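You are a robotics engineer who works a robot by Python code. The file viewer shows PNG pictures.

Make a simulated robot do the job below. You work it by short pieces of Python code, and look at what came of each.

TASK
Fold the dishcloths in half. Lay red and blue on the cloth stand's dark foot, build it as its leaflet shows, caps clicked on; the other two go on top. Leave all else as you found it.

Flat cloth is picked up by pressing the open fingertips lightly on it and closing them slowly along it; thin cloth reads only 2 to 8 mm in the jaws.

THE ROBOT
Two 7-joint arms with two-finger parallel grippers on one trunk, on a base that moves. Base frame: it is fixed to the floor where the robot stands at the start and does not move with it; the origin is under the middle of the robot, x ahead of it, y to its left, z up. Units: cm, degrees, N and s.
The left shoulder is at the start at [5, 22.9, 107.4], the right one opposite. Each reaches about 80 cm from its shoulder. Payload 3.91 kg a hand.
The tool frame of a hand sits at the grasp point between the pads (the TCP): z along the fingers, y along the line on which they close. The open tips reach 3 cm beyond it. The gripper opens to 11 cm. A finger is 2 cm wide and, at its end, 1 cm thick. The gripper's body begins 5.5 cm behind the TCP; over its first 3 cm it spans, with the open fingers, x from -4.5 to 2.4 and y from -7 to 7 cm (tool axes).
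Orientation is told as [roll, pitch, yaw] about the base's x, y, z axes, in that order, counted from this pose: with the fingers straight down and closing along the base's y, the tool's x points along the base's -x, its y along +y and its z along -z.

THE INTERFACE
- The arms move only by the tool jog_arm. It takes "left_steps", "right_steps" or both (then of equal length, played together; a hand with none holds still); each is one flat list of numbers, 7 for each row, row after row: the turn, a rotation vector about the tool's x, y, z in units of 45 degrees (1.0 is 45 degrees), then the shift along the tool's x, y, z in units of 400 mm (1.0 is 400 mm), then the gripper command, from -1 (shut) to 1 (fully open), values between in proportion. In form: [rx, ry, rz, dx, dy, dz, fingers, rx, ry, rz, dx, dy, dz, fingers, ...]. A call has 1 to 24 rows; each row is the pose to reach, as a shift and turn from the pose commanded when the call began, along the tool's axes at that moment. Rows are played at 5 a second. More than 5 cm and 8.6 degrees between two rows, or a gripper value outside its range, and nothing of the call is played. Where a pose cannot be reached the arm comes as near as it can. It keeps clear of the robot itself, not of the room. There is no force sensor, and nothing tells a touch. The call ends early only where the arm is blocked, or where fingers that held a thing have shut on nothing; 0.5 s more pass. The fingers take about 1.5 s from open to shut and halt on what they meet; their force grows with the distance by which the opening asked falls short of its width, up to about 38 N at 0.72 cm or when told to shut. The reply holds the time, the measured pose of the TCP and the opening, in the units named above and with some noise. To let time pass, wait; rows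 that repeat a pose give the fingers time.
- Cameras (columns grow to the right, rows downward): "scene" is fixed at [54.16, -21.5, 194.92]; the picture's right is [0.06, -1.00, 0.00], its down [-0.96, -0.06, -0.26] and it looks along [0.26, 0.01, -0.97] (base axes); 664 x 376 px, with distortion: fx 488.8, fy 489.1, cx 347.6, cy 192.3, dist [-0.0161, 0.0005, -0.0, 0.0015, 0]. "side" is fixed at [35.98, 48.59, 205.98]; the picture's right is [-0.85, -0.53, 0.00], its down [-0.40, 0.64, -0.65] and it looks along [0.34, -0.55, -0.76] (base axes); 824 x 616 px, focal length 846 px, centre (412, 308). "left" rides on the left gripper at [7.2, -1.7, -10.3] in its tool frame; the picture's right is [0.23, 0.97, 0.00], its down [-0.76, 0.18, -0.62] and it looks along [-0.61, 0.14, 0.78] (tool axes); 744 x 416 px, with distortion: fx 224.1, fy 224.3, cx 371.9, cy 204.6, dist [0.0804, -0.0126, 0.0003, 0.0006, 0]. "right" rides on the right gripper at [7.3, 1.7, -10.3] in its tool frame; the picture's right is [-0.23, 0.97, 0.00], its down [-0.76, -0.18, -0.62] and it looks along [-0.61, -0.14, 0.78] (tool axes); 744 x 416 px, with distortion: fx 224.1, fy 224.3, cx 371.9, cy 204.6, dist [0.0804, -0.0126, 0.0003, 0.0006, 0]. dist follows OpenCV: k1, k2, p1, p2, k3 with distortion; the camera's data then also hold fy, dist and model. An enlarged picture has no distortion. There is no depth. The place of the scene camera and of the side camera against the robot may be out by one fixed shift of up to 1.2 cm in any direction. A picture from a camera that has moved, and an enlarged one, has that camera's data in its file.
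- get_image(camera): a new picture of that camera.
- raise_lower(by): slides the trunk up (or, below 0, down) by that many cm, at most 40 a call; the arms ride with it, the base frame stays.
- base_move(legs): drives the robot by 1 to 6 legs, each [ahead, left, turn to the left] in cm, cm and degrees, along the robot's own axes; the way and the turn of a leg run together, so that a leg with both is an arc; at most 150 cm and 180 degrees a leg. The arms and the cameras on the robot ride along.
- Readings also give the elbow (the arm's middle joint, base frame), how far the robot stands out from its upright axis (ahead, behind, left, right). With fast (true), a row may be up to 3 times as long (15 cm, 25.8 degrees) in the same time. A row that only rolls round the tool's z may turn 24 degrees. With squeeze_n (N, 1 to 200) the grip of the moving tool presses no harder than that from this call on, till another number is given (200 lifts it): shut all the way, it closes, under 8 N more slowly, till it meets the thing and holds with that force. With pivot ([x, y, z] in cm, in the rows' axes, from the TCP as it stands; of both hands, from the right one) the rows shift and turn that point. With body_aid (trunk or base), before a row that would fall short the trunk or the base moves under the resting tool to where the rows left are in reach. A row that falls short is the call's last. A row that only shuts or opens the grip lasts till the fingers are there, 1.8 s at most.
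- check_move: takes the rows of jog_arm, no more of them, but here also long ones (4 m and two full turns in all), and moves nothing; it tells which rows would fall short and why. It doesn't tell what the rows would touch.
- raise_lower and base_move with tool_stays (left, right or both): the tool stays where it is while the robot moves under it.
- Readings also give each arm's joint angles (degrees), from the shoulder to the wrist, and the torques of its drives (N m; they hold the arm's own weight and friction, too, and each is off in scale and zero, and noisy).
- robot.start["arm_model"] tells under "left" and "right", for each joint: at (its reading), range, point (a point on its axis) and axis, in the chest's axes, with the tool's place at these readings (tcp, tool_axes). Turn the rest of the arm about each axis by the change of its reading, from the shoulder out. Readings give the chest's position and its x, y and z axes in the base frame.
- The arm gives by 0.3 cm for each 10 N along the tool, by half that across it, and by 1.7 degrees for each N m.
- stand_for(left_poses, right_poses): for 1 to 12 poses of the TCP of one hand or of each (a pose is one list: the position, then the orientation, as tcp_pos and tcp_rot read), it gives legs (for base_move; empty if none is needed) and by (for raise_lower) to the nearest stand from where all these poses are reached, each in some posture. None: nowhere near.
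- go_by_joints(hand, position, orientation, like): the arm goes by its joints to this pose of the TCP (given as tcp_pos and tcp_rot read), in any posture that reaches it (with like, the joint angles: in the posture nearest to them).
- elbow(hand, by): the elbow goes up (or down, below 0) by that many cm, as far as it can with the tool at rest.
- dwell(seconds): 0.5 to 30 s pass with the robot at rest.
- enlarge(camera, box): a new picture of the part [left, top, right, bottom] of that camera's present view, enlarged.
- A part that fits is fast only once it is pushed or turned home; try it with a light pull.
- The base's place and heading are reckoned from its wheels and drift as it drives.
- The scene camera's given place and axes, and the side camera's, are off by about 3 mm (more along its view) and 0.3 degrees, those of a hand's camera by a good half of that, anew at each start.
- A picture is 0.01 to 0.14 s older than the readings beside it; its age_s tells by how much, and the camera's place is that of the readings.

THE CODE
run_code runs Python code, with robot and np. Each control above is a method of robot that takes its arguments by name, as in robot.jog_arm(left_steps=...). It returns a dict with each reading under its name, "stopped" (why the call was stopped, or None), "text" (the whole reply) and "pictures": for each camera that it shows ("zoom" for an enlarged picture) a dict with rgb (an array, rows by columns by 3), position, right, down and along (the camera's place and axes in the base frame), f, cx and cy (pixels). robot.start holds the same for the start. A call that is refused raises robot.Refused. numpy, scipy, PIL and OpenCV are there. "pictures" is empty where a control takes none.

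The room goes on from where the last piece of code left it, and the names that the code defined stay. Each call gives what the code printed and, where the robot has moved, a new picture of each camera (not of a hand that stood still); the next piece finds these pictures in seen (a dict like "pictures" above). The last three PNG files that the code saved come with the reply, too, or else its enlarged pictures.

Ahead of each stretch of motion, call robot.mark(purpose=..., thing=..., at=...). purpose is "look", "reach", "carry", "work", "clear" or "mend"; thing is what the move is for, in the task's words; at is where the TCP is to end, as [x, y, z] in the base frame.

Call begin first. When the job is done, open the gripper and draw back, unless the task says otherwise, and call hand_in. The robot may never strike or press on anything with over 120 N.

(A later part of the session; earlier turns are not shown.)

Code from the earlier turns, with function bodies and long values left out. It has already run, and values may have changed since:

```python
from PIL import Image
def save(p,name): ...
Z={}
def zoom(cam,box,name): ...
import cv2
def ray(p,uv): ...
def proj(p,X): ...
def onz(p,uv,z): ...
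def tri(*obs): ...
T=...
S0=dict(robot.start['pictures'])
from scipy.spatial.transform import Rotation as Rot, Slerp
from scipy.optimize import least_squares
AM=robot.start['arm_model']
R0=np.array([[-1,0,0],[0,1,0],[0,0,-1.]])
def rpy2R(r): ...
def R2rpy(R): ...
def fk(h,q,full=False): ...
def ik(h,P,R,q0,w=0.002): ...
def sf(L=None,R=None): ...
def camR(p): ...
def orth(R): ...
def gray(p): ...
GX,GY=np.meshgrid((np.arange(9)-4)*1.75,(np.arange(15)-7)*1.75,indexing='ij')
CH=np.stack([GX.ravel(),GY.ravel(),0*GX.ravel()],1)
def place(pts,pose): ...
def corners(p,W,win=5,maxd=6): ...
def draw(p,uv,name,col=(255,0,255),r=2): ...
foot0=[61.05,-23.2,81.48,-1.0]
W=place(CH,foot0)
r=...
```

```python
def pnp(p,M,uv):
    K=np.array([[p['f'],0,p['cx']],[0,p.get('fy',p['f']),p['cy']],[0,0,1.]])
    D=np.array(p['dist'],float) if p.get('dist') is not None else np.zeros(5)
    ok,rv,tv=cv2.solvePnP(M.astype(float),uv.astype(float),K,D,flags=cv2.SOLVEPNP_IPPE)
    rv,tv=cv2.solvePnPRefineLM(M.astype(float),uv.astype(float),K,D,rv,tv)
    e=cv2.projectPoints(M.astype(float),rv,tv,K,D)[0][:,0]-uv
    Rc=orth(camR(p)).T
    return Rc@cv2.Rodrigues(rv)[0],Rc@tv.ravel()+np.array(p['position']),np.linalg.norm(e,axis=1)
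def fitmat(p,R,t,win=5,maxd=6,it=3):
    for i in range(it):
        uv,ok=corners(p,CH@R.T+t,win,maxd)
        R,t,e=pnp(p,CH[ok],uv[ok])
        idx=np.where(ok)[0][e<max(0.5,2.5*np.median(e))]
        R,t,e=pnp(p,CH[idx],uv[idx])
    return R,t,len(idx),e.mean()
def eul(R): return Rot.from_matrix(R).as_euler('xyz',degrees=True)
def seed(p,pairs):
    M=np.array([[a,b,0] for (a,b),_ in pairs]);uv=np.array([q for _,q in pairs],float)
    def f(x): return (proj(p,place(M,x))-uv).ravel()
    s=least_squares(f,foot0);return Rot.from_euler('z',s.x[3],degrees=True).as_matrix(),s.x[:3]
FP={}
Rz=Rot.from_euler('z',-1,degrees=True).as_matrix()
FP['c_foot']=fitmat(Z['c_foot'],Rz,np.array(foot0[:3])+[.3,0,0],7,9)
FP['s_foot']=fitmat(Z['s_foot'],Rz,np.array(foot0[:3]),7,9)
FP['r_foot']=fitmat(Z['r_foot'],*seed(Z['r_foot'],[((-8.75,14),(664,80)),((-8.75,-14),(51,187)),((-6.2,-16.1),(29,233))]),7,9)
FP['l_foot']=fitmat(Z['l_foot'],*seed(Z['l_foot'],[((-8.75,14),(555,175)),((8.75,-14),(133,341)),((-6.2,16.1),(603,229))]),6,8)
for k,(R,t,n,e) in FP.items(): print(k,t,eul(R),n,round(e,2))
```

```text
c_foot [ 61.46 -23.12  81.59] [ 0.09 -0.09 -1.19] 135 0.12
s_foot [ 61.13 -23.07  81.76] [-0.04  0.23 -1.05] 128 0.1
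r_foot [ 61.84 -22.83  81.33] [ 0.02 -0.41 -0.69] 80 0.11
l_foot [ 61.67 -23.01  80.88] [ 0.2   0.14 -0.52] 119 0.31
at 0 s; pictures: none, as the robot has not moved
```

```python
FOOT=[61.7,-22.95,81.15,-0.8]
RF=Rot.from_euler('z',FOOT[3],degrees=True).as_matrix();tF=np.array(FOOT[:3])
COR={}
for cam,k in [('scene','c_foot'),('side','s_foot')]:
    R,t=FP[k][:2];G=RF@R.T
    COR[cam]=dict(position=G@(np.array(Z[k]['position'])-t)+tF,ax=orth(camR(Z[k]))@G.T)
def fix(p):
    p=dict(p)
    for cam,ref in [('scene',[54.16,-21.5,194.92]),('side',[35.98,48.59,205.98])]:
        if np.linalg.norm(np.array(p['position'])-ref)<5:
            p['position']=COR[cam]['position'];p['right'],p['down'],p['along']=COR[cam]['ax']
    return p
for k in Z: Z[k]=fix(Z[k])
def zoom(cam,box,name):
    z=fix(robot.enlarge(camera=cam,box=[int(round(b)) for b in box])['pictures']['zoom']); save(z,name+'.png'); Z[name]=z
    return z
SC=fix(S0['scene']);SD=fix(S0['side'])
def look(cam,X,half,name):
    p={'scene':SC,'side':SD}.get(cam) or robot.get_image(camera=cam)['pictures'][cam]
    u,v=proj(p,X);H,Wd=p['rgb'].shape[:2];hv=half*H/Wd
    u=np.clip(u,half,Wd-half);v=np.clip(v,hv,H-hv)
    return zoom(cam,[u-half,v-hv,u+half,v+hv],name)
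print(COR)
for k,v in T.items(): print(k,*tri(*v))
zt=78.0
for n,pic,pts in [('red','c_near',[(39,295),(299,310),(341,51),(95,38)]),('blue','c_near',[(324,308),(584,338),(624,78),(378,52)]),('orange','c_far',[(36,274),(277,305),(332,76),(102,50)]),('green','c_far',[(315,301),(560,318),(586,97),(355,73)])]:
    print(n,[onz(Z[pic],p,zt)[:2] for p in pts])
print('blue NL',tri(('c_near',(324,308)),('b',(691,280))),'blue NR',tri(('c_near',(584,338)),('b',(386,194))))
print('blue NL',tri(('a',(716,245)),('b',(691,280))))
# hand shape
def totool(X,P,R): return R.T@(np.array(X)-P)
Pr=np.array(robot.start['right_tcp_pos']);Rr=rpy2R(robot.start['right_tcp_rot'])
for nm,uv,ty in [('cam corner',(711,443),1.7),('cam c2',(680,466),3),('cam c3',(637,465),3),('cam c4',(690,400),0),('box',(369,365),2),('box2',(405,281),-2),('tip',(358,572),6.5),('tip2',(394,591),6.5),('wrist top',(545,128),0)]:
    o,d=ray(Z['c'],uv);o=totool(o,Pr,Rr);d=Rr.T@d;print(nm,o+d*(ty-o[1])/d[1])
```

```text
{'scene': {'position': array([ 54.56, -21.21, 194.49]), 'ax': array([[ 0.06, -1.  ,  0.  ],
       [-0.96, -0.06, -0.26],
       [ 0.26,  0.02, -0.97]])}, 'side': {'position': array([ 35.74,  48.52, 205.32]), 'ax': array([[-0.85, -0.53, -0.  ],
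       [-0.4 ,  0.64, -0.65],
       [ 0.35, -0.55, -0.76]])}}
foot hole FL [68.14 -6.95 81.  ] [0.01, 0.01]
foot hole FR [ 67.63 -39.1   81.12] [0.01, 0.01]
foot hole NR [ 55.25 -38.94  81.13] [0.0, 0.0]
foot c FL [71.9  -5.08 80.95] [0.03, 0.03]
foot c FR [ 71.41 -41.15  80.81] [0.01, 0.01]
foot c NR [ 51.44 -40.83  80.89] [0.02, 0.02]
mat FL [70.57 -9.13 81.2 ] [0.0, 0.0]
mat FR [ 70.26 -37.06  81.07] [0.05, 0.05]
mat NR [ 52.76 -36.89  80.97] [0.05, 0.05]
shelf hole NL [ 93.67 -11.22  78.44] [0.02, 0.02]
shelf hole NR [ 93.37 -43.37  78.59] [0.02, 0.02]
shelf c NL [89.84 -9.33 78.62] [0.01, 0.01]
shelf c NR [ 89.63 -45.33  78.4 ] [0.0, 0.0]
rail NL top [ 90.84 -13.34  80.77] [0.04, 0.04]
post1 [79.53 -9.45 93.37] [0.06, 0.06]
post2 [ 79.48 -14.44  93.38] [0.08, 0.08]
post3 [ 79.45 -19.41  93.42] [0.08, 0.08]
post4 [ 79.34 -24.33  93.63] [0.11, 0.11]
rack NL [76.39 -6.92 80.74] [0.01, 0.01]
rack NR [ 76.27 -26.85  80.83] [0.02, 0.02]
rack FL [82.39 -6.96 80.82] [0.03, 0.03]
capA [85.14 -7.32 79.17] [0.0, 0.0]
capB [ 85.22 -22.43  79.05] [0.01, 0.01]
capC [79.17  0.   79.06] [0.03, 0.03]
capD [104.59  -6.5   78.99] [0.15, 0.15]
green NR [81.07 -3.66 78.01] [0.0, 0.0]
green FL [106.46  20.8   77.83] [0.06, 0.06]
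blue FR [76.84 -4.34 77.75] [0.01, 0.01]
orange FR [105.92  23.21  77.72] [0.02, 0.02]
ledge corner top [ 90.97  -2.23 113.82] [0.37, 0.37]
leaflet corner [ 91.48  -2.07 113.89] [0.09, 0.09]
red [array([52.24, 49.21]), array([52.45, 24.26]), array([77.72, 24.28]), array([77.45, 49.22])]
blue [array([52.79, 21.92]), array([51.64, -3.05]), array([76.79, -4.38]), array([77.85, 20.55])]
orange [array([82.21, 49.86]), array([80.57, 24.94]), array([105.81,  23.1 ]), array([107.22,  48.07])]
green [array([81.23, 21.18]), array([81.07, -3.66]), array([105.16,  -4.05]), array([106.31,  20.72])]
blue NL (array([52.78, 22.12, 77.29]), [0.06, 0.06]) blue NR (array([51.63, -3.03, 77.87]), [0.01, 0.01])
blue NL (array([52.39, 21.46, 78.75]), [0.13, 0.13])
cam corner [  9.54   1.7  -11.64]
cam c2 [  8.82   3.   -10.95]
cam c3 [ 7.36  3.   -9.71]
cam c4 [  8.17   0.   -11.58]
box [-4.48  2.   -6.52]
box2 [-4.66 -2.   -8.27]
tip [-1.07  6.5   2.85]
tip2 [0.75 6.5  2.91]
wrist top [ -1.83   0.   -23.87]
at 0 s; pictures: none, as the robot has not moved
```

```python
from scipy.ndimage import map_coordinates
def ortho(p,x0,x1,y0,y1,z,s=20,name=None,grid=0):
    xs=np.arange(x1,x0,-1/s);ys=np.arange(y1,y0,-1/s)
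    X,Y=np.meshgrid(xs,ys,indexing='ij')
    uv=proj(p,np.stack([X.ravel(),Y.ravel(),np.full(X.size,z)],1)).reshape(*X.shape,2).astype(np.float32)
    im=cv2.remap(np.asarray(p['rgb']).astype(np.uint8),uv[...,0],uv[...,1],cv2.INTER_LINEAR)
    if grid:
        im=im.copy()
        for x in np.arange(np.ceil(x0/grid)*grid,x1,grid):
            v=int(round((x1-x)*s));cv2.line(im,(0,v),(im.shape[1],v),(255,255,0),1);cv2.putText(im,'%g'%x,(2,v-2),0,.45,(255,255,0),1)
        for y in np.arange(np.ceil(y0/grid)*grid,y1,grid):
            u=int(round((y1-y)*s));cv2.line(im,(u,0),(u,im.shape[0]),(255,255,0),1);cv2.putText(im,'%g'%y,(u+2,12),0,.45,(255,255,0),1)
    if name: Image.fromarray(im).save(name)
    return im
a=ortho(Z['c_far'],77,110,-9,25,77.85,20);b=ortho(Z['s_cl'],77,110,-9,25,77.85,20)
Image.fromarray(np.dstack([a[...,0],b[...,0],b[...,0]])).save('a.png')
ortho(Z['c_near'],48,82,-8,54,77.85,16,'b.png',5)
CMD={h:[np.array(robot.start[h+'_tcp_pos'],float),rpy2R(robot.start[h+'_tcp_rot']),1.0] for h in['left','right']}
def row(h,P,R,g):
    P0,R0_,_=CMD[h]
    return list(np.degrees(Rot.from_matrix(R0_.T@R).as_rotvec())/45)+list(R0_.T@(np.array(P)-P0)/40)+[float(g)]
def chk(L=None,R=None):
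    kw={}
    if L: kw['left_steps']=[float(x) for w in L for x in row('left',w[0],rpy2R(w[1]),0)]
    if R: kw['right_steps']=[float(x) for w in R for x in row('right',w[0],rpy2R(w[1]),0)]
    return robot.check_move(**kw)['text']
print(chk([([42.5,13,90],[0,0,90])],[([42.5,-9,90],[0,0,-90])]))
for x in [56,60,62.5,64]:
    print(x,chk([([x,15,88],[0,0,90])],[([x,-7,88],[0,0,-90])]))
```

```text
every row is in reach
56 every row is in reach
60 every row is in reach
62.5 every row is in reach
64 every row is in reach
at 0 s; pictures: scene, side, a.png, b.png
```

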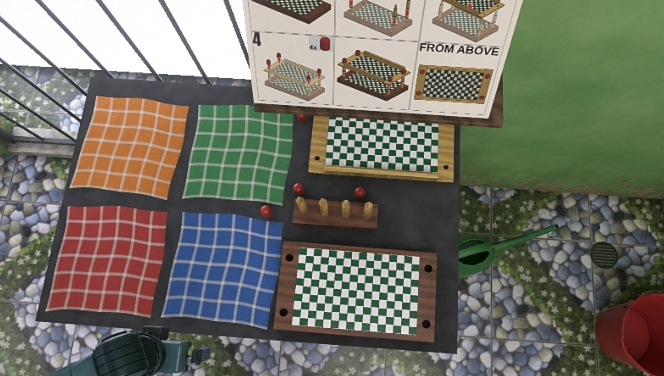

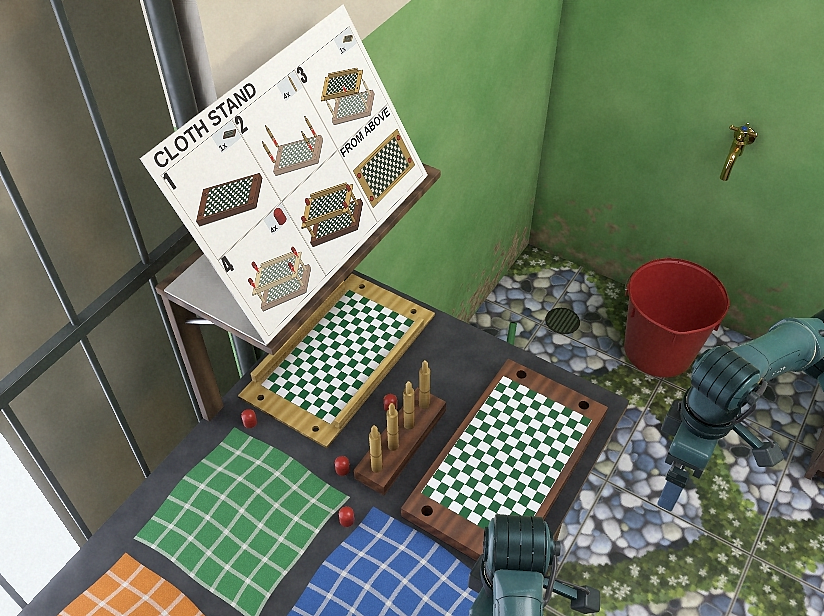

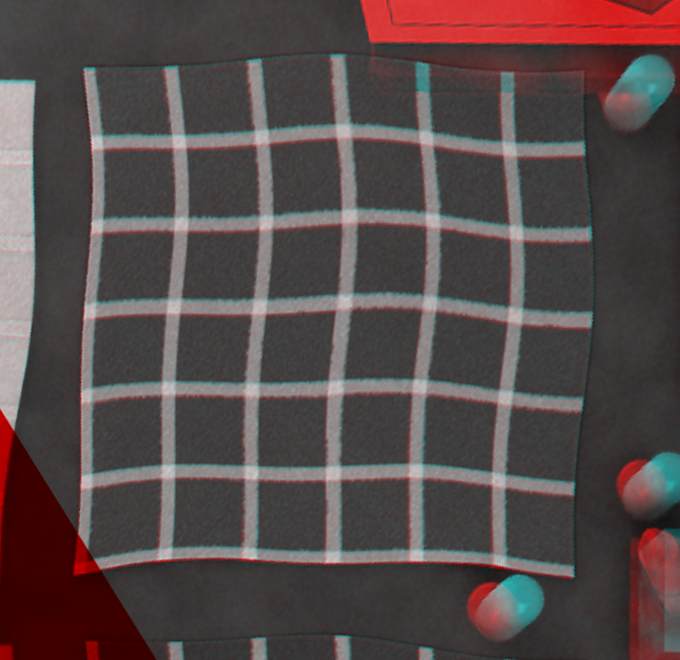

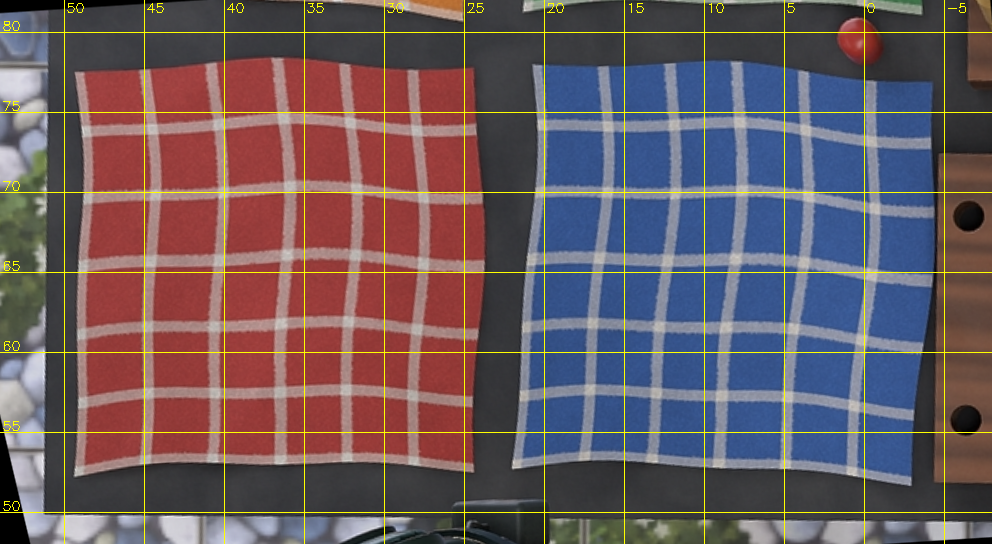

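```python
LAST=dict(robot.start)
def show(r,tq=False):
    global LAST
    LAST=r
    print('t',r.get('time'),'stopped',r.get('stopped'),'base',r.get('robot x, y, heading'),'chest',r.get('chest position'))
    for h in['left','right']:
        print(' ',h,r[h+'_tcp_pos'],r[h+'_tcp_rot'],'w',r[h+'_gripper_width'],'err',np.array(r[h+'_tcp_pos'])-CMD[h][0],'elb',r[h+'_elbow'],'\n      q',r[h+'_joint angles'],'tq',r[h+'_joint torques'])
def sync(r,hs=('left','right')):
    for h in hs:
        CMD[h][0]=np.array(r[h+'_tcp_pos'],float);CMD[h][1]=rpy2R(r[h+'_tcp_rot'])
robot.mark(purpose='reach',thing='red dishcloth',at=[65.05,47.7,81])
r=robot.base_move(legs=[[22.5,35,0]]);sync(r);show(r);print(r['text'])
```

```text
t 3.8 stopped None base [22.23, 35.58, 0.8] chest [22.3, 35.61, 107.36]
  left [69.32, 46.14, 103.58] [0.2, 0.2, 1.2] w 10.99 err [0. 0. 0.] elb [53.5, 71.1, 117.71] 
      q [111.3, 26.8, -92.1, 87.7, -71.1, 98.4, -117.6] tq [10.23, -0.85, 3.92, -1.64, 0.15, 0.2, 0.08]
  right [58.37, 15.1, 105.26] [0.2, -0.4, 1.0] w 10.99 err [0. 0. 0.] elb [48.41, -10.0, 110.8] 
      q [97.2, 51.2, -64.0, 117.5, -70.3, 115.0, -108.5] tq [10.47, -1.24, 5.95, -0.19, 0.14, -0.04, -0.13]
time: 3.8
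left_tcp_pos: [69.32, 46.14, 103.58]
left_tcp_rot: [0.2, 0.2, 1.2]
left_gripper_width: 10.99
left_joint angles: [111.3, 26.8, -92.1, 87.7, -71.1, 98.4, -117.6]
left_joint torques: [10.23, -0.85, 3.92, -1.64, 0.15, 0.2, 0.08]
left_elbow: [53.5, 71.1, 117.71]
right_tcp_pos: [58.37, 15.1, 105.26]
right_tcp_rot: [0.2, -0.4, 1.0]
right_gripper_width: 10.99
right_joint angles: [97.2, 51.2, -64.0, 117.5, -70.3, 115.0, -108.5]
right_joint torques: [10.47, -1.24, 5.95, -0.19, 0.14, -0.04, -0.13]
right_elbow: [48.41, -10.0, 110.8]
trunk travel left (down, up): [-29.4, 20.9]
robot x, y, heading: [22.23, 35.58, 0.8]
stands out: [52.0, 30.0, 41.0, 53.0]
chest position: [22.3, 35.61, 107.36]
chest axes: [[0.9999, 0.0128, 0.0002], [-0.0128, 0.9999, 0.0002], [-0.0002, -0.0002, 1.0]]
at 4 s; pictures: scene, right, left, side
```

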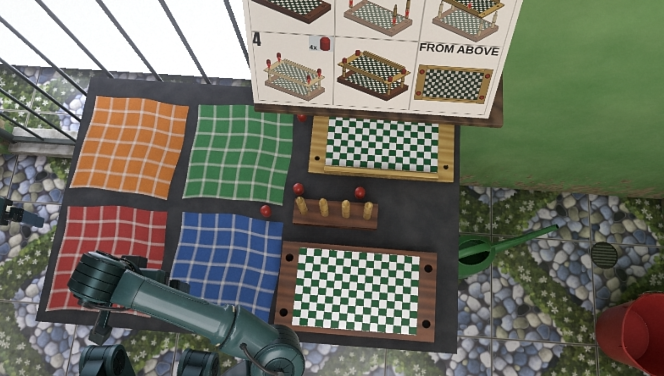

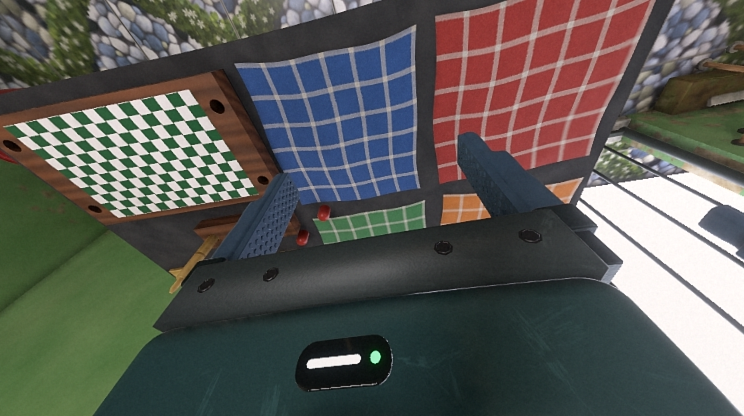

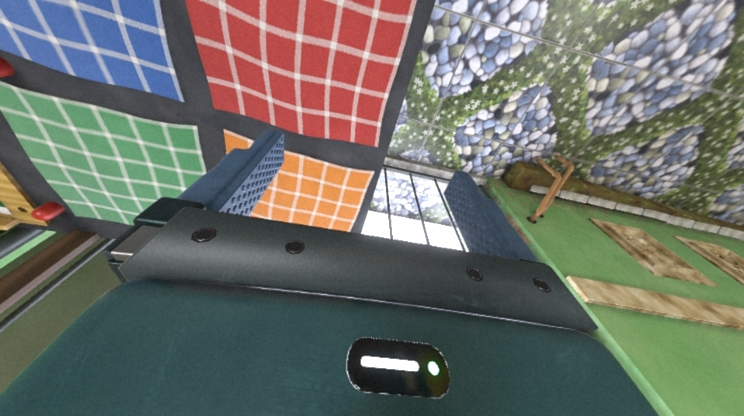

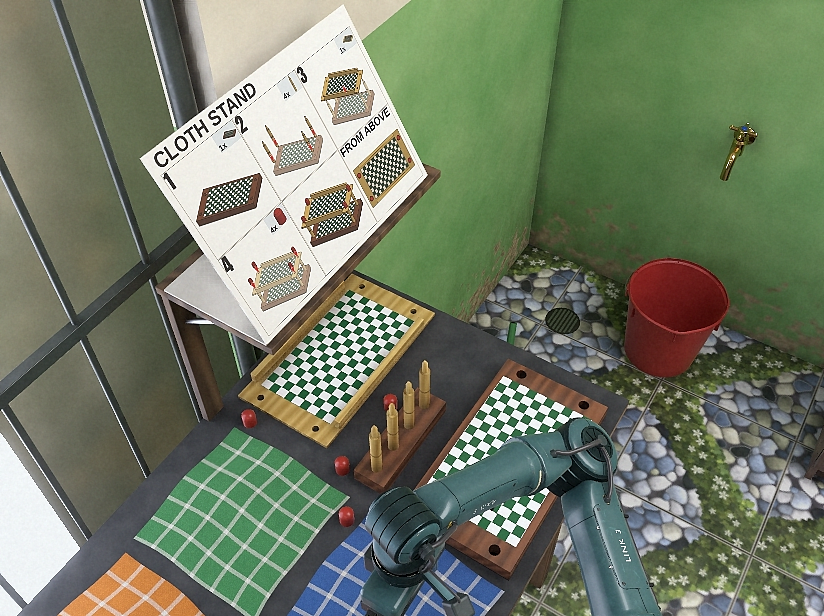

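```python
from scipy.interpolate import PchipInterpolator
z=zoom('right',[0,60,290,225],'r_foot')
R,t,n,e=fitmat(z,*seed(z,[((-6.2,16.1),proj(z,onz(seen['right'],(217,106),81))),((6.2,16.1),proj(z,onz(seen['right'],(263,180),81))),((6.2,-16.1),proj(z,onz(seen['right'],(94,209),81)))]),5,6)
print(t,eul(R),n,e)
TEX={'near':Z['c_near'],'far':Z['c_far']}
def g_of(w): return float(np.clip(w/5.5-1,-1,1))
def W_(P,rpy,w): return (np.array(P,float),rpy2R(rpy) if np.ndim(rpy)==1 else np.array(rpy),g_of(w))
def plan(paths,v=3.0,wv=7.5,nmin=1,ns=None):
    """paths: hand -> list of waypoints; smooth rows through them, both hands in step"""
    hs=list(paths);m=len(paths[hs[0]]);vs=np.broadcast_to(v,m)
    wp={h:[tuple(CMD[h])]+list(paths[h]) for h in hs}
    n=[]
    for i in range(m):
        k=nmin
        for h in hs:
            a,b=wp[h][i],wp[h][i+1]
            k=max(k,np.linalg.norm(b[0]-a[0])/vs[i],np.degrees(Rot.from_matrix(a[1].T@b[1]).magnitude())/wv)
        n.append(int(np.ceil(k-1e-6)) if not(ns and ns[i]) else ns[i])
    tt=np.r_[0,np.cumsum(n)];ts=np.arange(1,tt[-1]+1);out={}
    for h in hs:
        P=PchipInterpolator(tt,np.array([w[0] for w in wp[h]]))(ts)
        R=Slerp(tt,Rot.from_matrix([w[1] for w in wp[h]]))(ts).as_matrix()
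        g=np.interp(ts,tt,[w[2] for w in wp[h]])
        out[h]=list(zip(P,R,g))
    return out
def kwrows(rows): return {h+'_steps':[float(x) for w in ws for x in row(h,*w)] for h,ws in rows.items()}
def check(rows):
    n=len(next(iter(rows.values())));idx=np.unique(np.round(np.linspace(0,n-1,min(n,24))).astype(int))
    return robot.check_move(**kwrows({h:[ws[i] for i in idx] for h,ws in rows.items()}))['text']
def play(rows,quiet=False,**kw):
    n=len(next(iter(rows.values())));k=int(np.ceil(n/24));sz=int(np.ceil(n/k))
    for s in range(0,n,sz):
        part={h:ws[s:s+sz] for h,ws in rows.items()}
        r=robot.jog_arm(**kwrows(part),**kw)
        for h,ws in part.items(): CMD[h]=[ws[-1][0].copy(),ws[-1][1].copy(),float(ws[-1][2])]
        if r['stopped']: print('STOPPED',r['text']);break
    global LAST;LAST=r
    if not quiet: show(r)
    return r
def go(paths,v=3.0,wv=7.5,ns=None,quiet=False,**kw):
    rows=plan(paths,v,wv,ns=ns);c=check(rows)
    if 'every row is in reach' not in c: raise RuntimeError(c)
    return play(rows,quiet,**kw)
rows=plan({'left':[W_([65.05,47.7,84.5],[0,0,90],5)],'right':[W_([65.05,25.4,84.5],[0,0,-90],5)]});print(len(rows['left']),check(rows))
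```

```text
[ 62.34 -22.82  81.13] [ 0.02 -0.44 -0.48] 131 0.20429544229144714
13 every row is in reach
at 4 s; pictures: scene, side, r_foot.png
```

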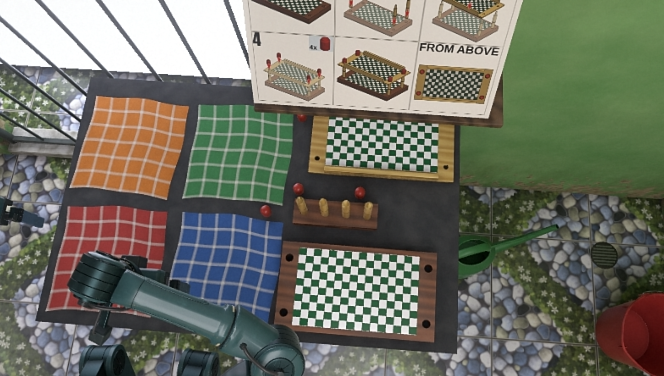

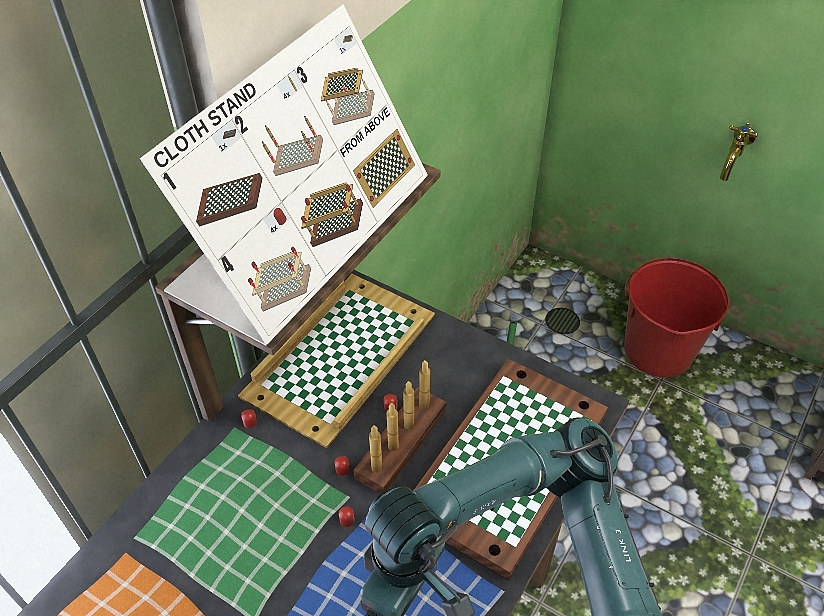

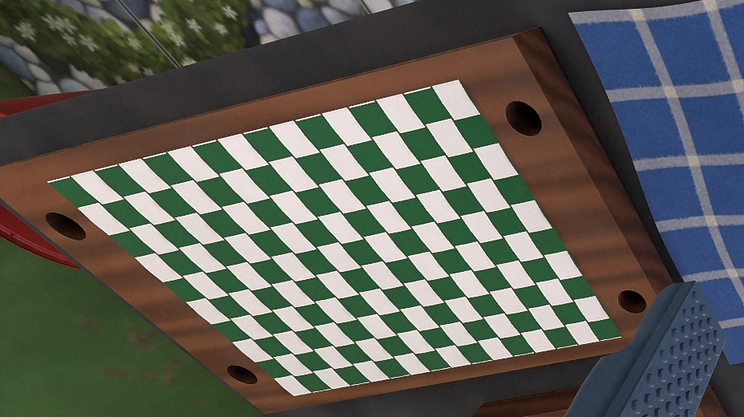

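```python
robot.mark(purpose='reach',thing='red dishcloth',at=[65.35,47.7,81])
r=go({'left':[W_([65.35,47.7,84],[0,0,90],5)],'right':[W_([65.35,25.4,84],[0,0,-90],5)]})
```

```text
t 6.8 stopped None base [22.24, 35.61, 0.8] chest [22.3, 35.66, 107.24]
  left [65.33, 47.7, 84.0] [-0.1, 0.2, 89.9] w 5.02 err [-0.02  0.    0.  ] elb [53.61, 74.28, 110.9] 
      q [99.1, 33.1, -109.1, 105.8, -86.2, 74.2, -20.0] tq [9.87, -0.32, 4.11, -0.55, 0.2, 0.17, 0.02]
  right [65.33, 25.39, 83.98] [0.0, -0.3, -90.0] w 5.02 err [-0.02 -0.01 -0.02] elb [54.72, -2.42, 106.29] 
      q [88.5, 33.8, -96.0, 105.7, -93.2, 84.0, -17.1] tq [12.76, -0.78, 6.33, 1.68, 0.07, -0.09, -0.21]
at 7 s; pictures: scene, right, left, side
```

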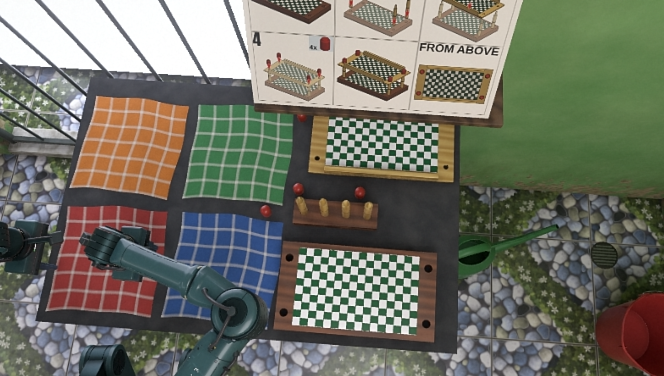

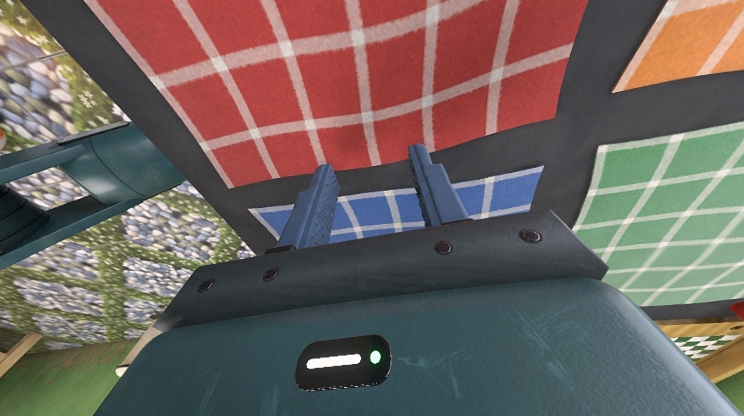

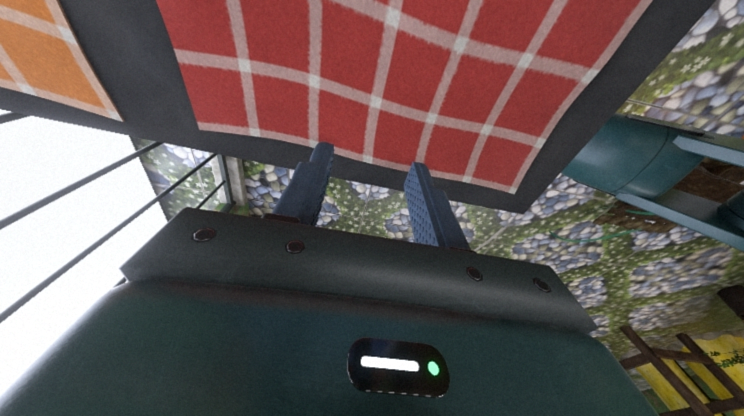

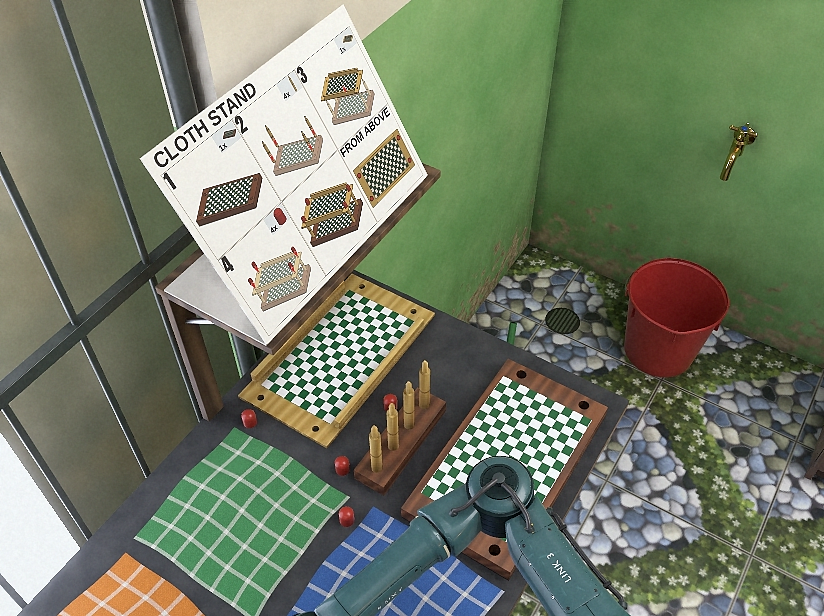

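```python
from scipy.ndimage import gaussian_filter
def feat(p,ch=1,s=1.0):
    return gaussian_filter(np.asarray(p['rgb']).astype(float)[...,ch],s)
def register(p,ref,box,z,ch=1,x0=(0,0,0),rot=False,vmax=None,mask=None):
    """offset d with told = world + d, from a flat pattern known in ref"""
    xs=np.arange(box[0],box[1],.08);ys=np.arange(box[2],box[3],.08)
    X,Y=np.meshgrid(xs,ys,indexing='ij');Wp=np.stack([X.ravel(),Y.ravel(),np.full(X.size,z)],1)
    uv=proj(p,Wp+x0);H,Wd=p['rgb'].shape[:2]
    ok=(uv[:,0]>10)&(uv[:,0]<Wd-10)&(uv[:,1]>8)&(uv[:,1]<(vmax or H-10))
    if mask is not None: ok&=mask(Wp)
    Wp=Wp[ok][::2];C=np.array(p['position'])
    ur=proj(ref,Wp);x=np.r_[x0,np.zeros(3)].astype(float)
    for s in[3,1.2]:
        a=map_coordinates(feat(ref,ch,s*.6),[ur[:,1],ur[:,0]],order=1);a=(a-a.mean())/a.std();I=feat(p,ch,s)
        def f(x):
            Q=Wp+x[:3]
            if rot: Q=(Q-C)@Rot.from_rotvec(np.radians(x[3:6])).as_matrix().T+C
            u=proj(p,Q);b=map_coordinates(I,[u[:,1],u[:,0]],order=1,mode='nearest');b=(b-b.mean())/b.std()
            return np.r_[a-b,x[3:6]*1.0]
        so=least_squares(f,x,diff_step=None,loss='soft_l1',f_scale=.5);x=so.x
    return x,float(np.sqrt(np.mean(so.fun**2)))
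for h,box in[('left',(53.5,76.5,36,48.5)),('right',(53.5,76.5,24.8,37))]:
    print(h,register(seen[h],Z['c_near'],box,77.85,vmax=138),register(seen[h],Z['c_near'],box,77.85,vmax=138,rot=True))
def tool2w(h,pts,r=None):
    r=r or LAST
    return np.atleast_2d(pts)@rpy2R(r[h+'_tcp_rot']).T+np.array(r[h+'_tcp_pos'])
ims=[]
for h in['left','right']:
    z=zoom(h,[290,110,460,205],h+'_tips')
    w=LAST[h+'_gripper_width']/2
    pts=[[a,s*(w+b),3] for a in(-1,1) for s in(-1,1) for b in(0,1)]
    draw(z,proj(z,tool2w(h,pts)),h+'_tips.png')
zoom('left',[520,70,744,260],'a')
```

```text
left (array([ 0.19, -0.17,  0.04,  0.  ,  0.  ,  0.  ]), 0.19200731451957112) (array([ 0.35, -0.18,  0.02,  0.1 ,  0.41,  0.54]), 0.1134634308893592)
right (array([0.07, 0.21, 0.12, 0.  , 0.  , 0.  ]), 0.28863873882641106) (array([-0.03,  0.15,  0.14,  0.28, -0.25,  0.51]), 0.25282957689326996)
at 7 s; pictures: left_tips.png, right_tips.png, a.png
```

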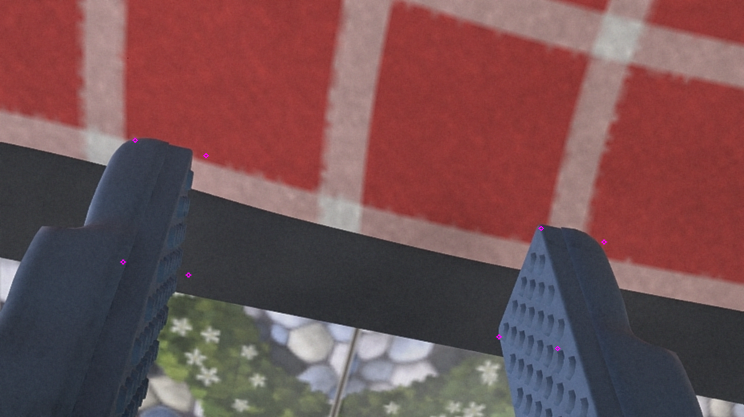

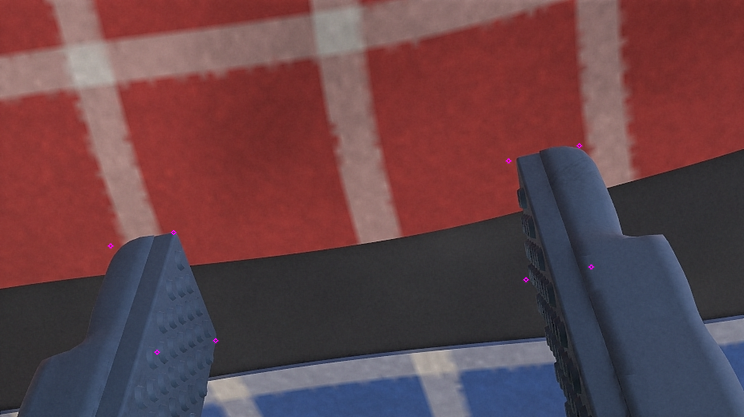

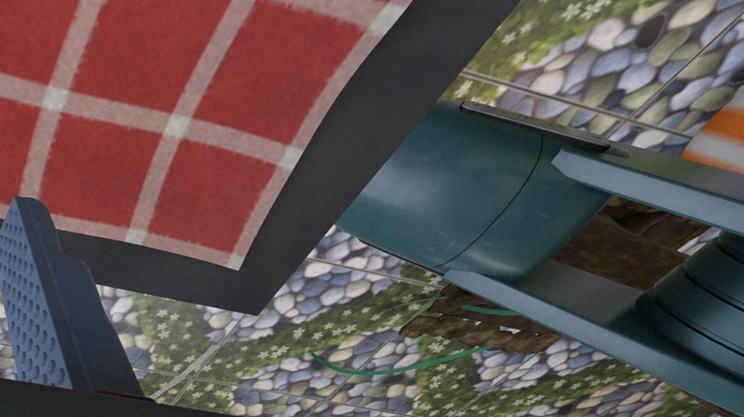

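```python
robot.mark(purpose='reach',thing='red dishcloth',at=[65.15,47.6,80.7])
r=go({'left':[W_([65.15,47.6,81.5],[0,0,90],5),W_([65.15,47.6,80.7],[0,0,90],5)],'right':[W_([65.05,25.4,81.5],[0,0,-90],5),W_([65.05,25.4,80.75],[0,0,-90],5)]},v=[1.3,.4])
for h in['left','right']: zoom(h,[270,90,480,208],h+'_tips')
```

```text
t 7.8 stopped None base [22.24, 35.61, 0.8] chest [22.19, 35.69, 107.29]
  left [65.14, 47.62, 81.02] [-0.2, 0.2, 89.8] w 5.02 err [-0.01  0.02  0.32] elb [54.0, 74.01, 109.32] 
      q [95.8, 32.3, -110.7, 104.9, -89.7, 71.6, -19.2] tq [7.54, -1.14, 2.83, -0.28, 0.09, -0.16, 0.0]
  right [65.01, 25.4, 81.27] [0.3, -0.2, -89.8] w 5.02 err [-0.04  0.    0.52] elb [54.62, -2.29, 105.0] 
      q [85.6, 33.6, -97.6, 105.6, -96.6, 81.5, -16.7] tq [8.62, -1.33, 4.07, 1.28, -0.02, -0.62, -0.09]
at 8 s; pictures: scene, right, left, side, left_tips.png, right_tips.png
```

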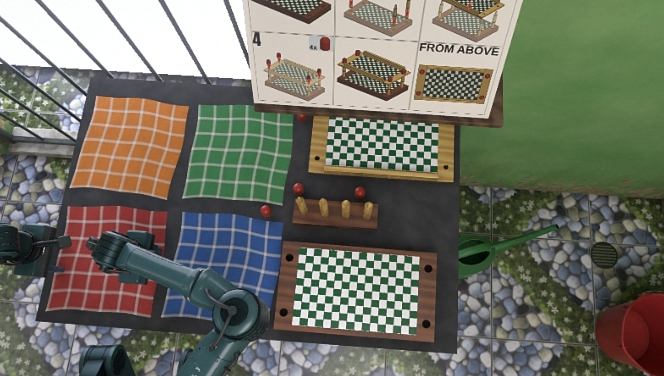

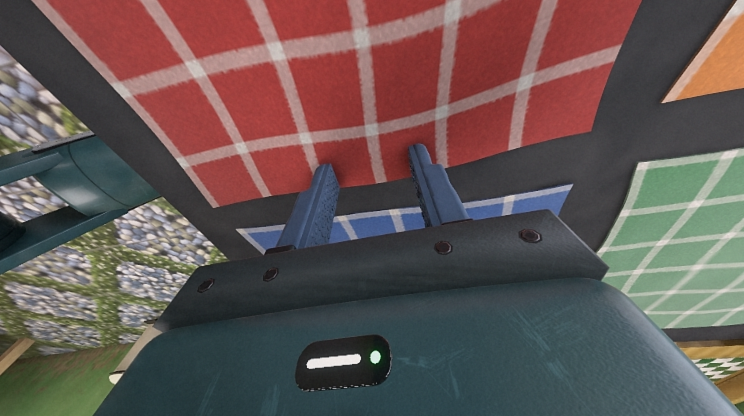

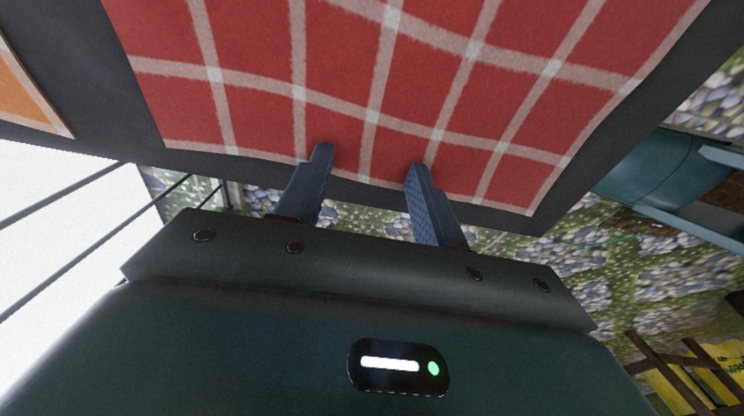

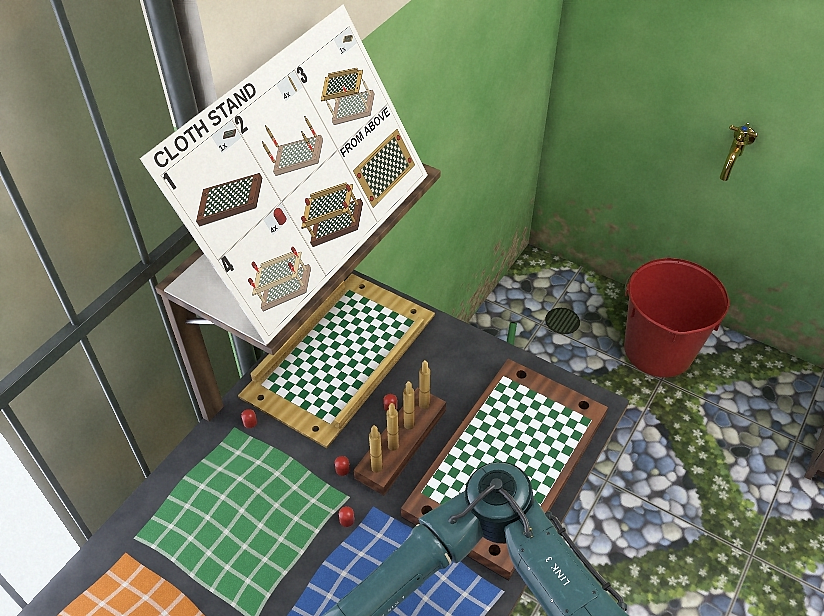

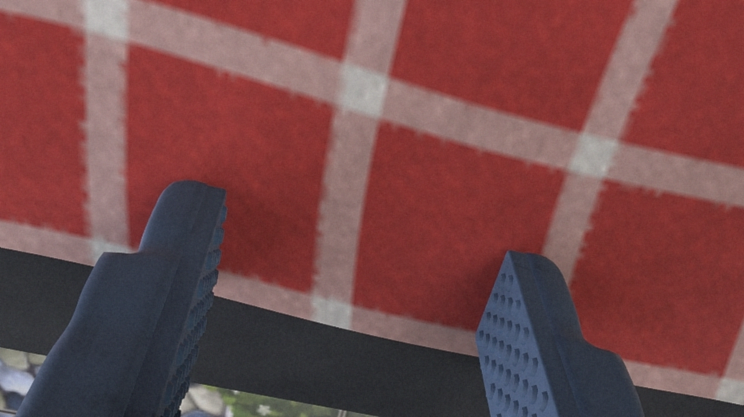

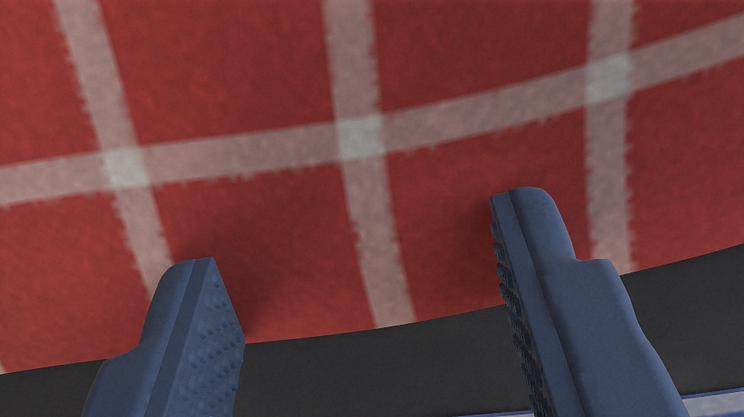

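```python
def pinch(dz={'left':0,'right':0},w0=5,dx=0,step=.6):
    n=int(np.ceil(w0/step));rows={}
    for h in dz:
        P,R,_=CMD[h]
        rows[h]=[(P+[dx*(i+1)/n,0,dz[h]*min(1,(i+1)/2)],R,g_of(w0*(1-(i+1)/n))) for i in range(n)]
    return play(rows)
robot.mark(purpose='work',thing='red dishcloth',at=[65.15,47.6,80.8])
r=pinch({'left':.05,'right':.25})
for h in['left','right']: zoom(h,[240,60,510,211],h+'_tips')
```

```text
t 10.6 stopped None base [22.24, 35.61, 0.8] chest [22.23, 35.7, 107.25]
  left [65.17, 47.54, 81.0] [-0.2, -0.3, 89.9] w 0.23 err [ 0.02 -0.06  0.25] elb [54.11, 73.81, 109.39] 
      q [95.9, 31.9, -110.7, 104.8, -89.8, 71.9, -18.9] tq [8.11, -1.02, 2.98, -0.21, 0.05, -0.14, 0.05]
  right [65.14, 25.48, 81.27] [0.3, -0.2, -89.9] w 0.23 err [0.09 0.08 0.27] elb [54.69, -2.31, 104.9] 
      q [85.6, 33.5, -97.5, 105.3, -96.5, 81.6, -16.7] tq [10.7, -1.38, 4.61, 1.68, 0.35, -0.13, -0.14]
at 11 s; pictures: scene, right, left, side, left_tips.png, right_tips.png
```

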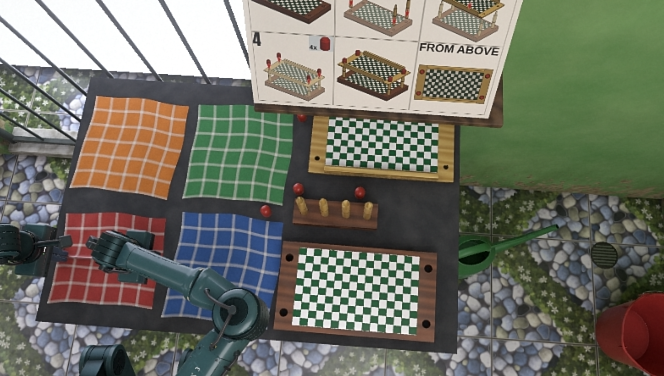

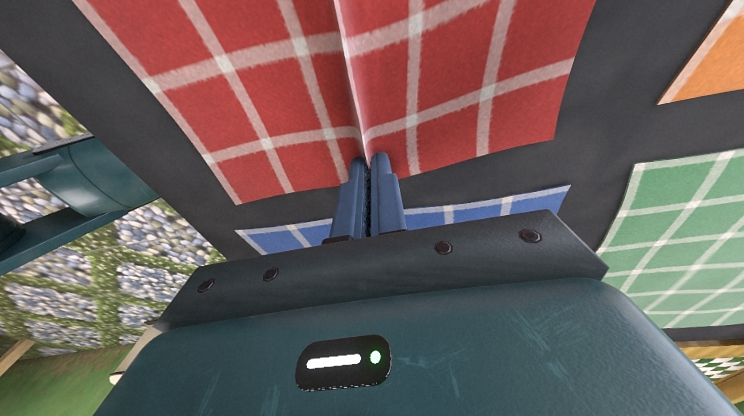

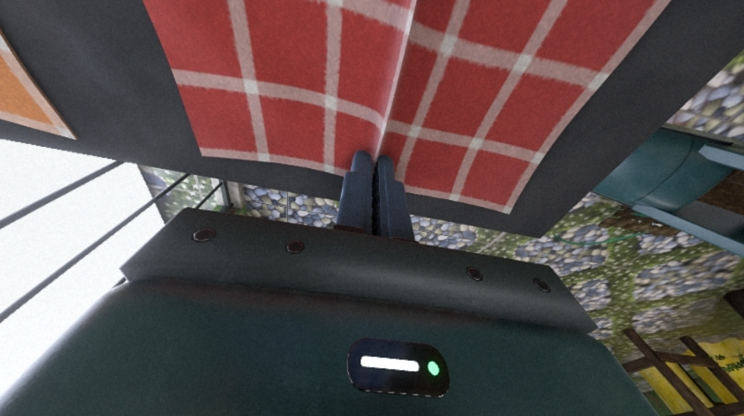

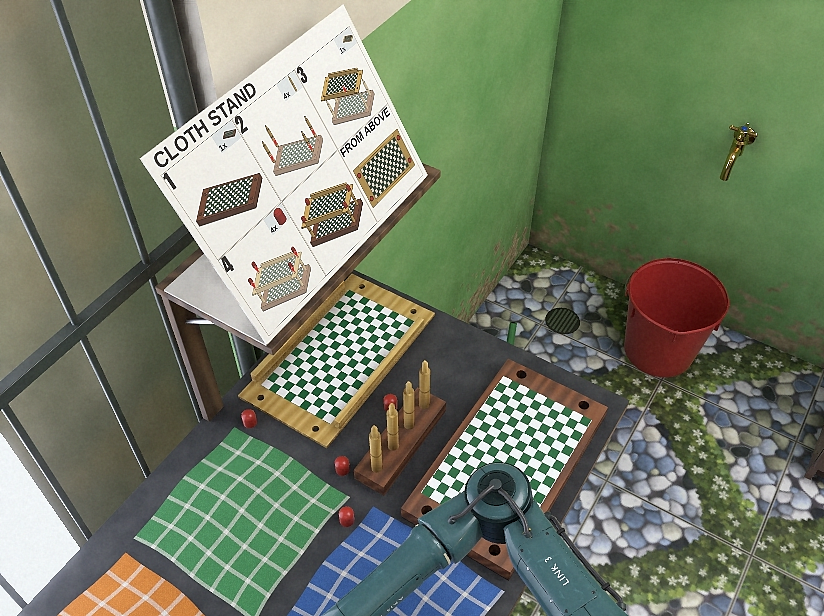

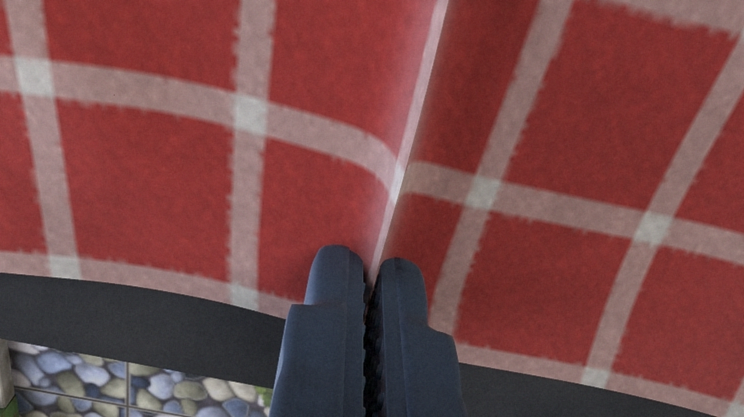

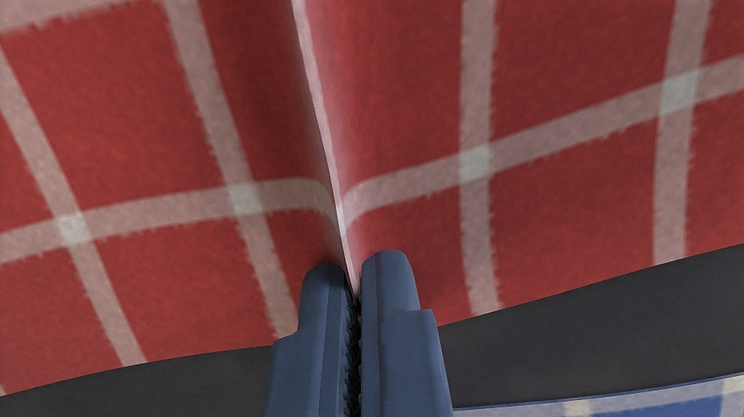

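```python
robot.mark(purpose='work',thing='red dishcloth',at=[66.5,47.6,93.5])
r=go({'left':[W_([65.2,47.6,84],[0,0,90],0),W_([66.5,47.6,93.7],[0,0,90],0)],'right':[W_([65.1,25.4,84.2],[0,0,-90],0),W_([66.4,25.4,93.9],[0,0,-90],0)]},v=[1.2,1.7])
```

```text
t 13.1 stopped None base [22.24, 35.61, 0.8] chest [22.33, 35.68, 107.29]
  left [66.5, 47.64, 93.72] [0.0, -0.2, 89.9] w 0.23 err [0.   0.04 0.02] elb [52.71, 74.19, 115.21] 
      q [107.8, 33.0, -102.4, 102.5, -76.1, 84.6, -23.7] tq [9.85, -1.09, 4.18, -1.23, 0.09, 0.17, 0.02]
  right [66.44, 25.46, 93.96] [0.0, 0.1, -89.9] w 0.23 err [0.04 0.06 0.06] elb [54.59, -2.09, 110.61] 
      q [96.8, 33.2, -88.3, 102.8, -83.2, 94.0, -19.4] tq [13.01, -1.14, 6.9, 0.78, 0.19, -0.04, -0.17]
at 13 s; pictures: scene, right, left, side
```

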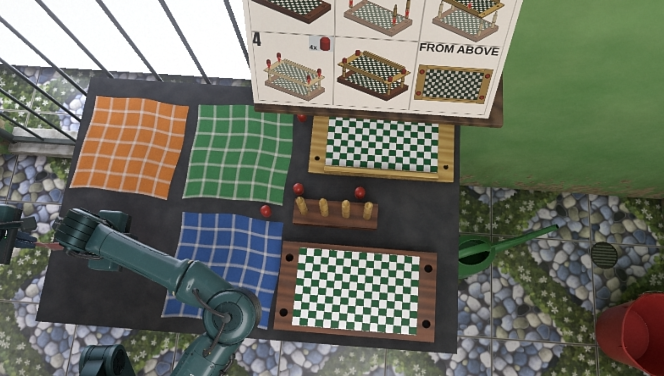

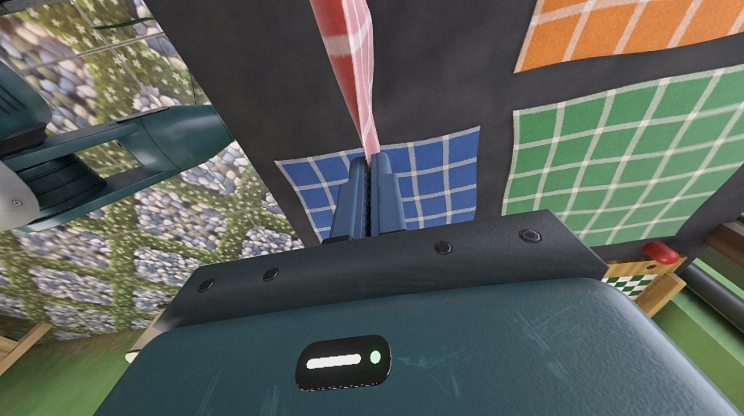

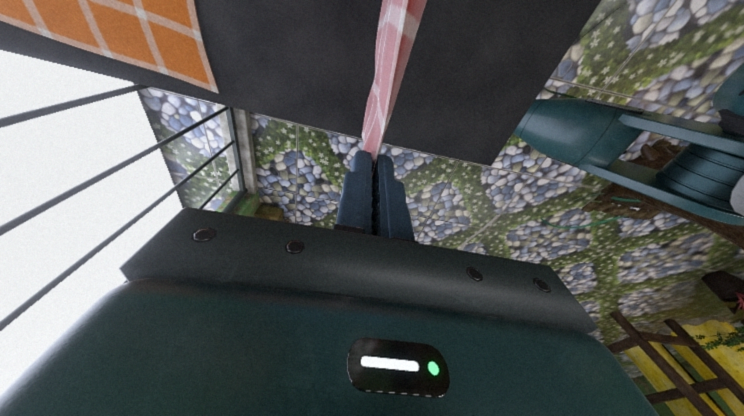

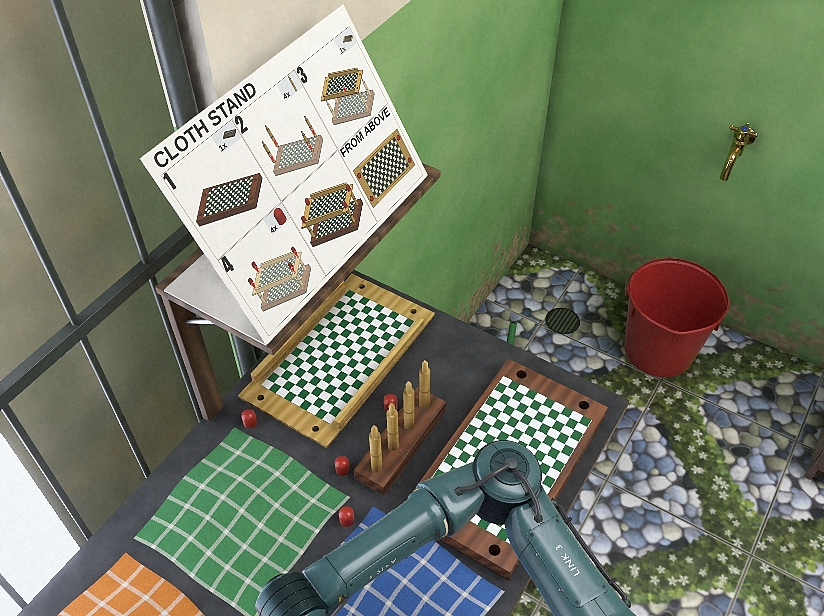

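```python
YAW={'left':90,'right':-90}
def RT(h,tilt,yaw=0,lean=0):
    s=1 if h=='left' else -1
    return Rot.from_euler('z',yaw,degrees=True).as_matrix()@Rot.from_euler('y',-tilt,degrees=True).as_matrix()@Rot.from_euler('x',-s*lean,degrees=True).as_matrix()@rpy2R([0,0,YAW[h]])
def TIP(h,tip,tilt,w,yaw=0,lean=0):
    R=RT(h,tilt,yaw,lean);return W_(np.array(tip,float)-3*R[:,2],R,w)
ZT={'left':78.0,'right':78.25}   # told height of the fingertips on one layer of cloth
Ys={'left':47.6,'right':25.4}
prof=[(66.1,11.0,3),(63.4,8.7,8),(60.4,5.7,13),(57.8,2.6,18),(55.9,0.8,22)]
rows=plan({h:[TIP(h,[x,Ys[h],ZT[h]+hh],t,0) for x,hh,t in prof] for h in Ys},v=1.5)
print(len(rows['left']),check(rows))
rel=[(55.2,1.2,22,2.6),(53.5,4.0,16,4),(55,7,5,4)]
print(check({h:rows[h]+[TIP(h,[x,Ys[h],ZT[h]+hh],t,w) for x,hh,t,w in rel] for h in Ys}))
```

```text
13 every row is in reach
every row is in reach
at 14 s; pictures: scene, side
```

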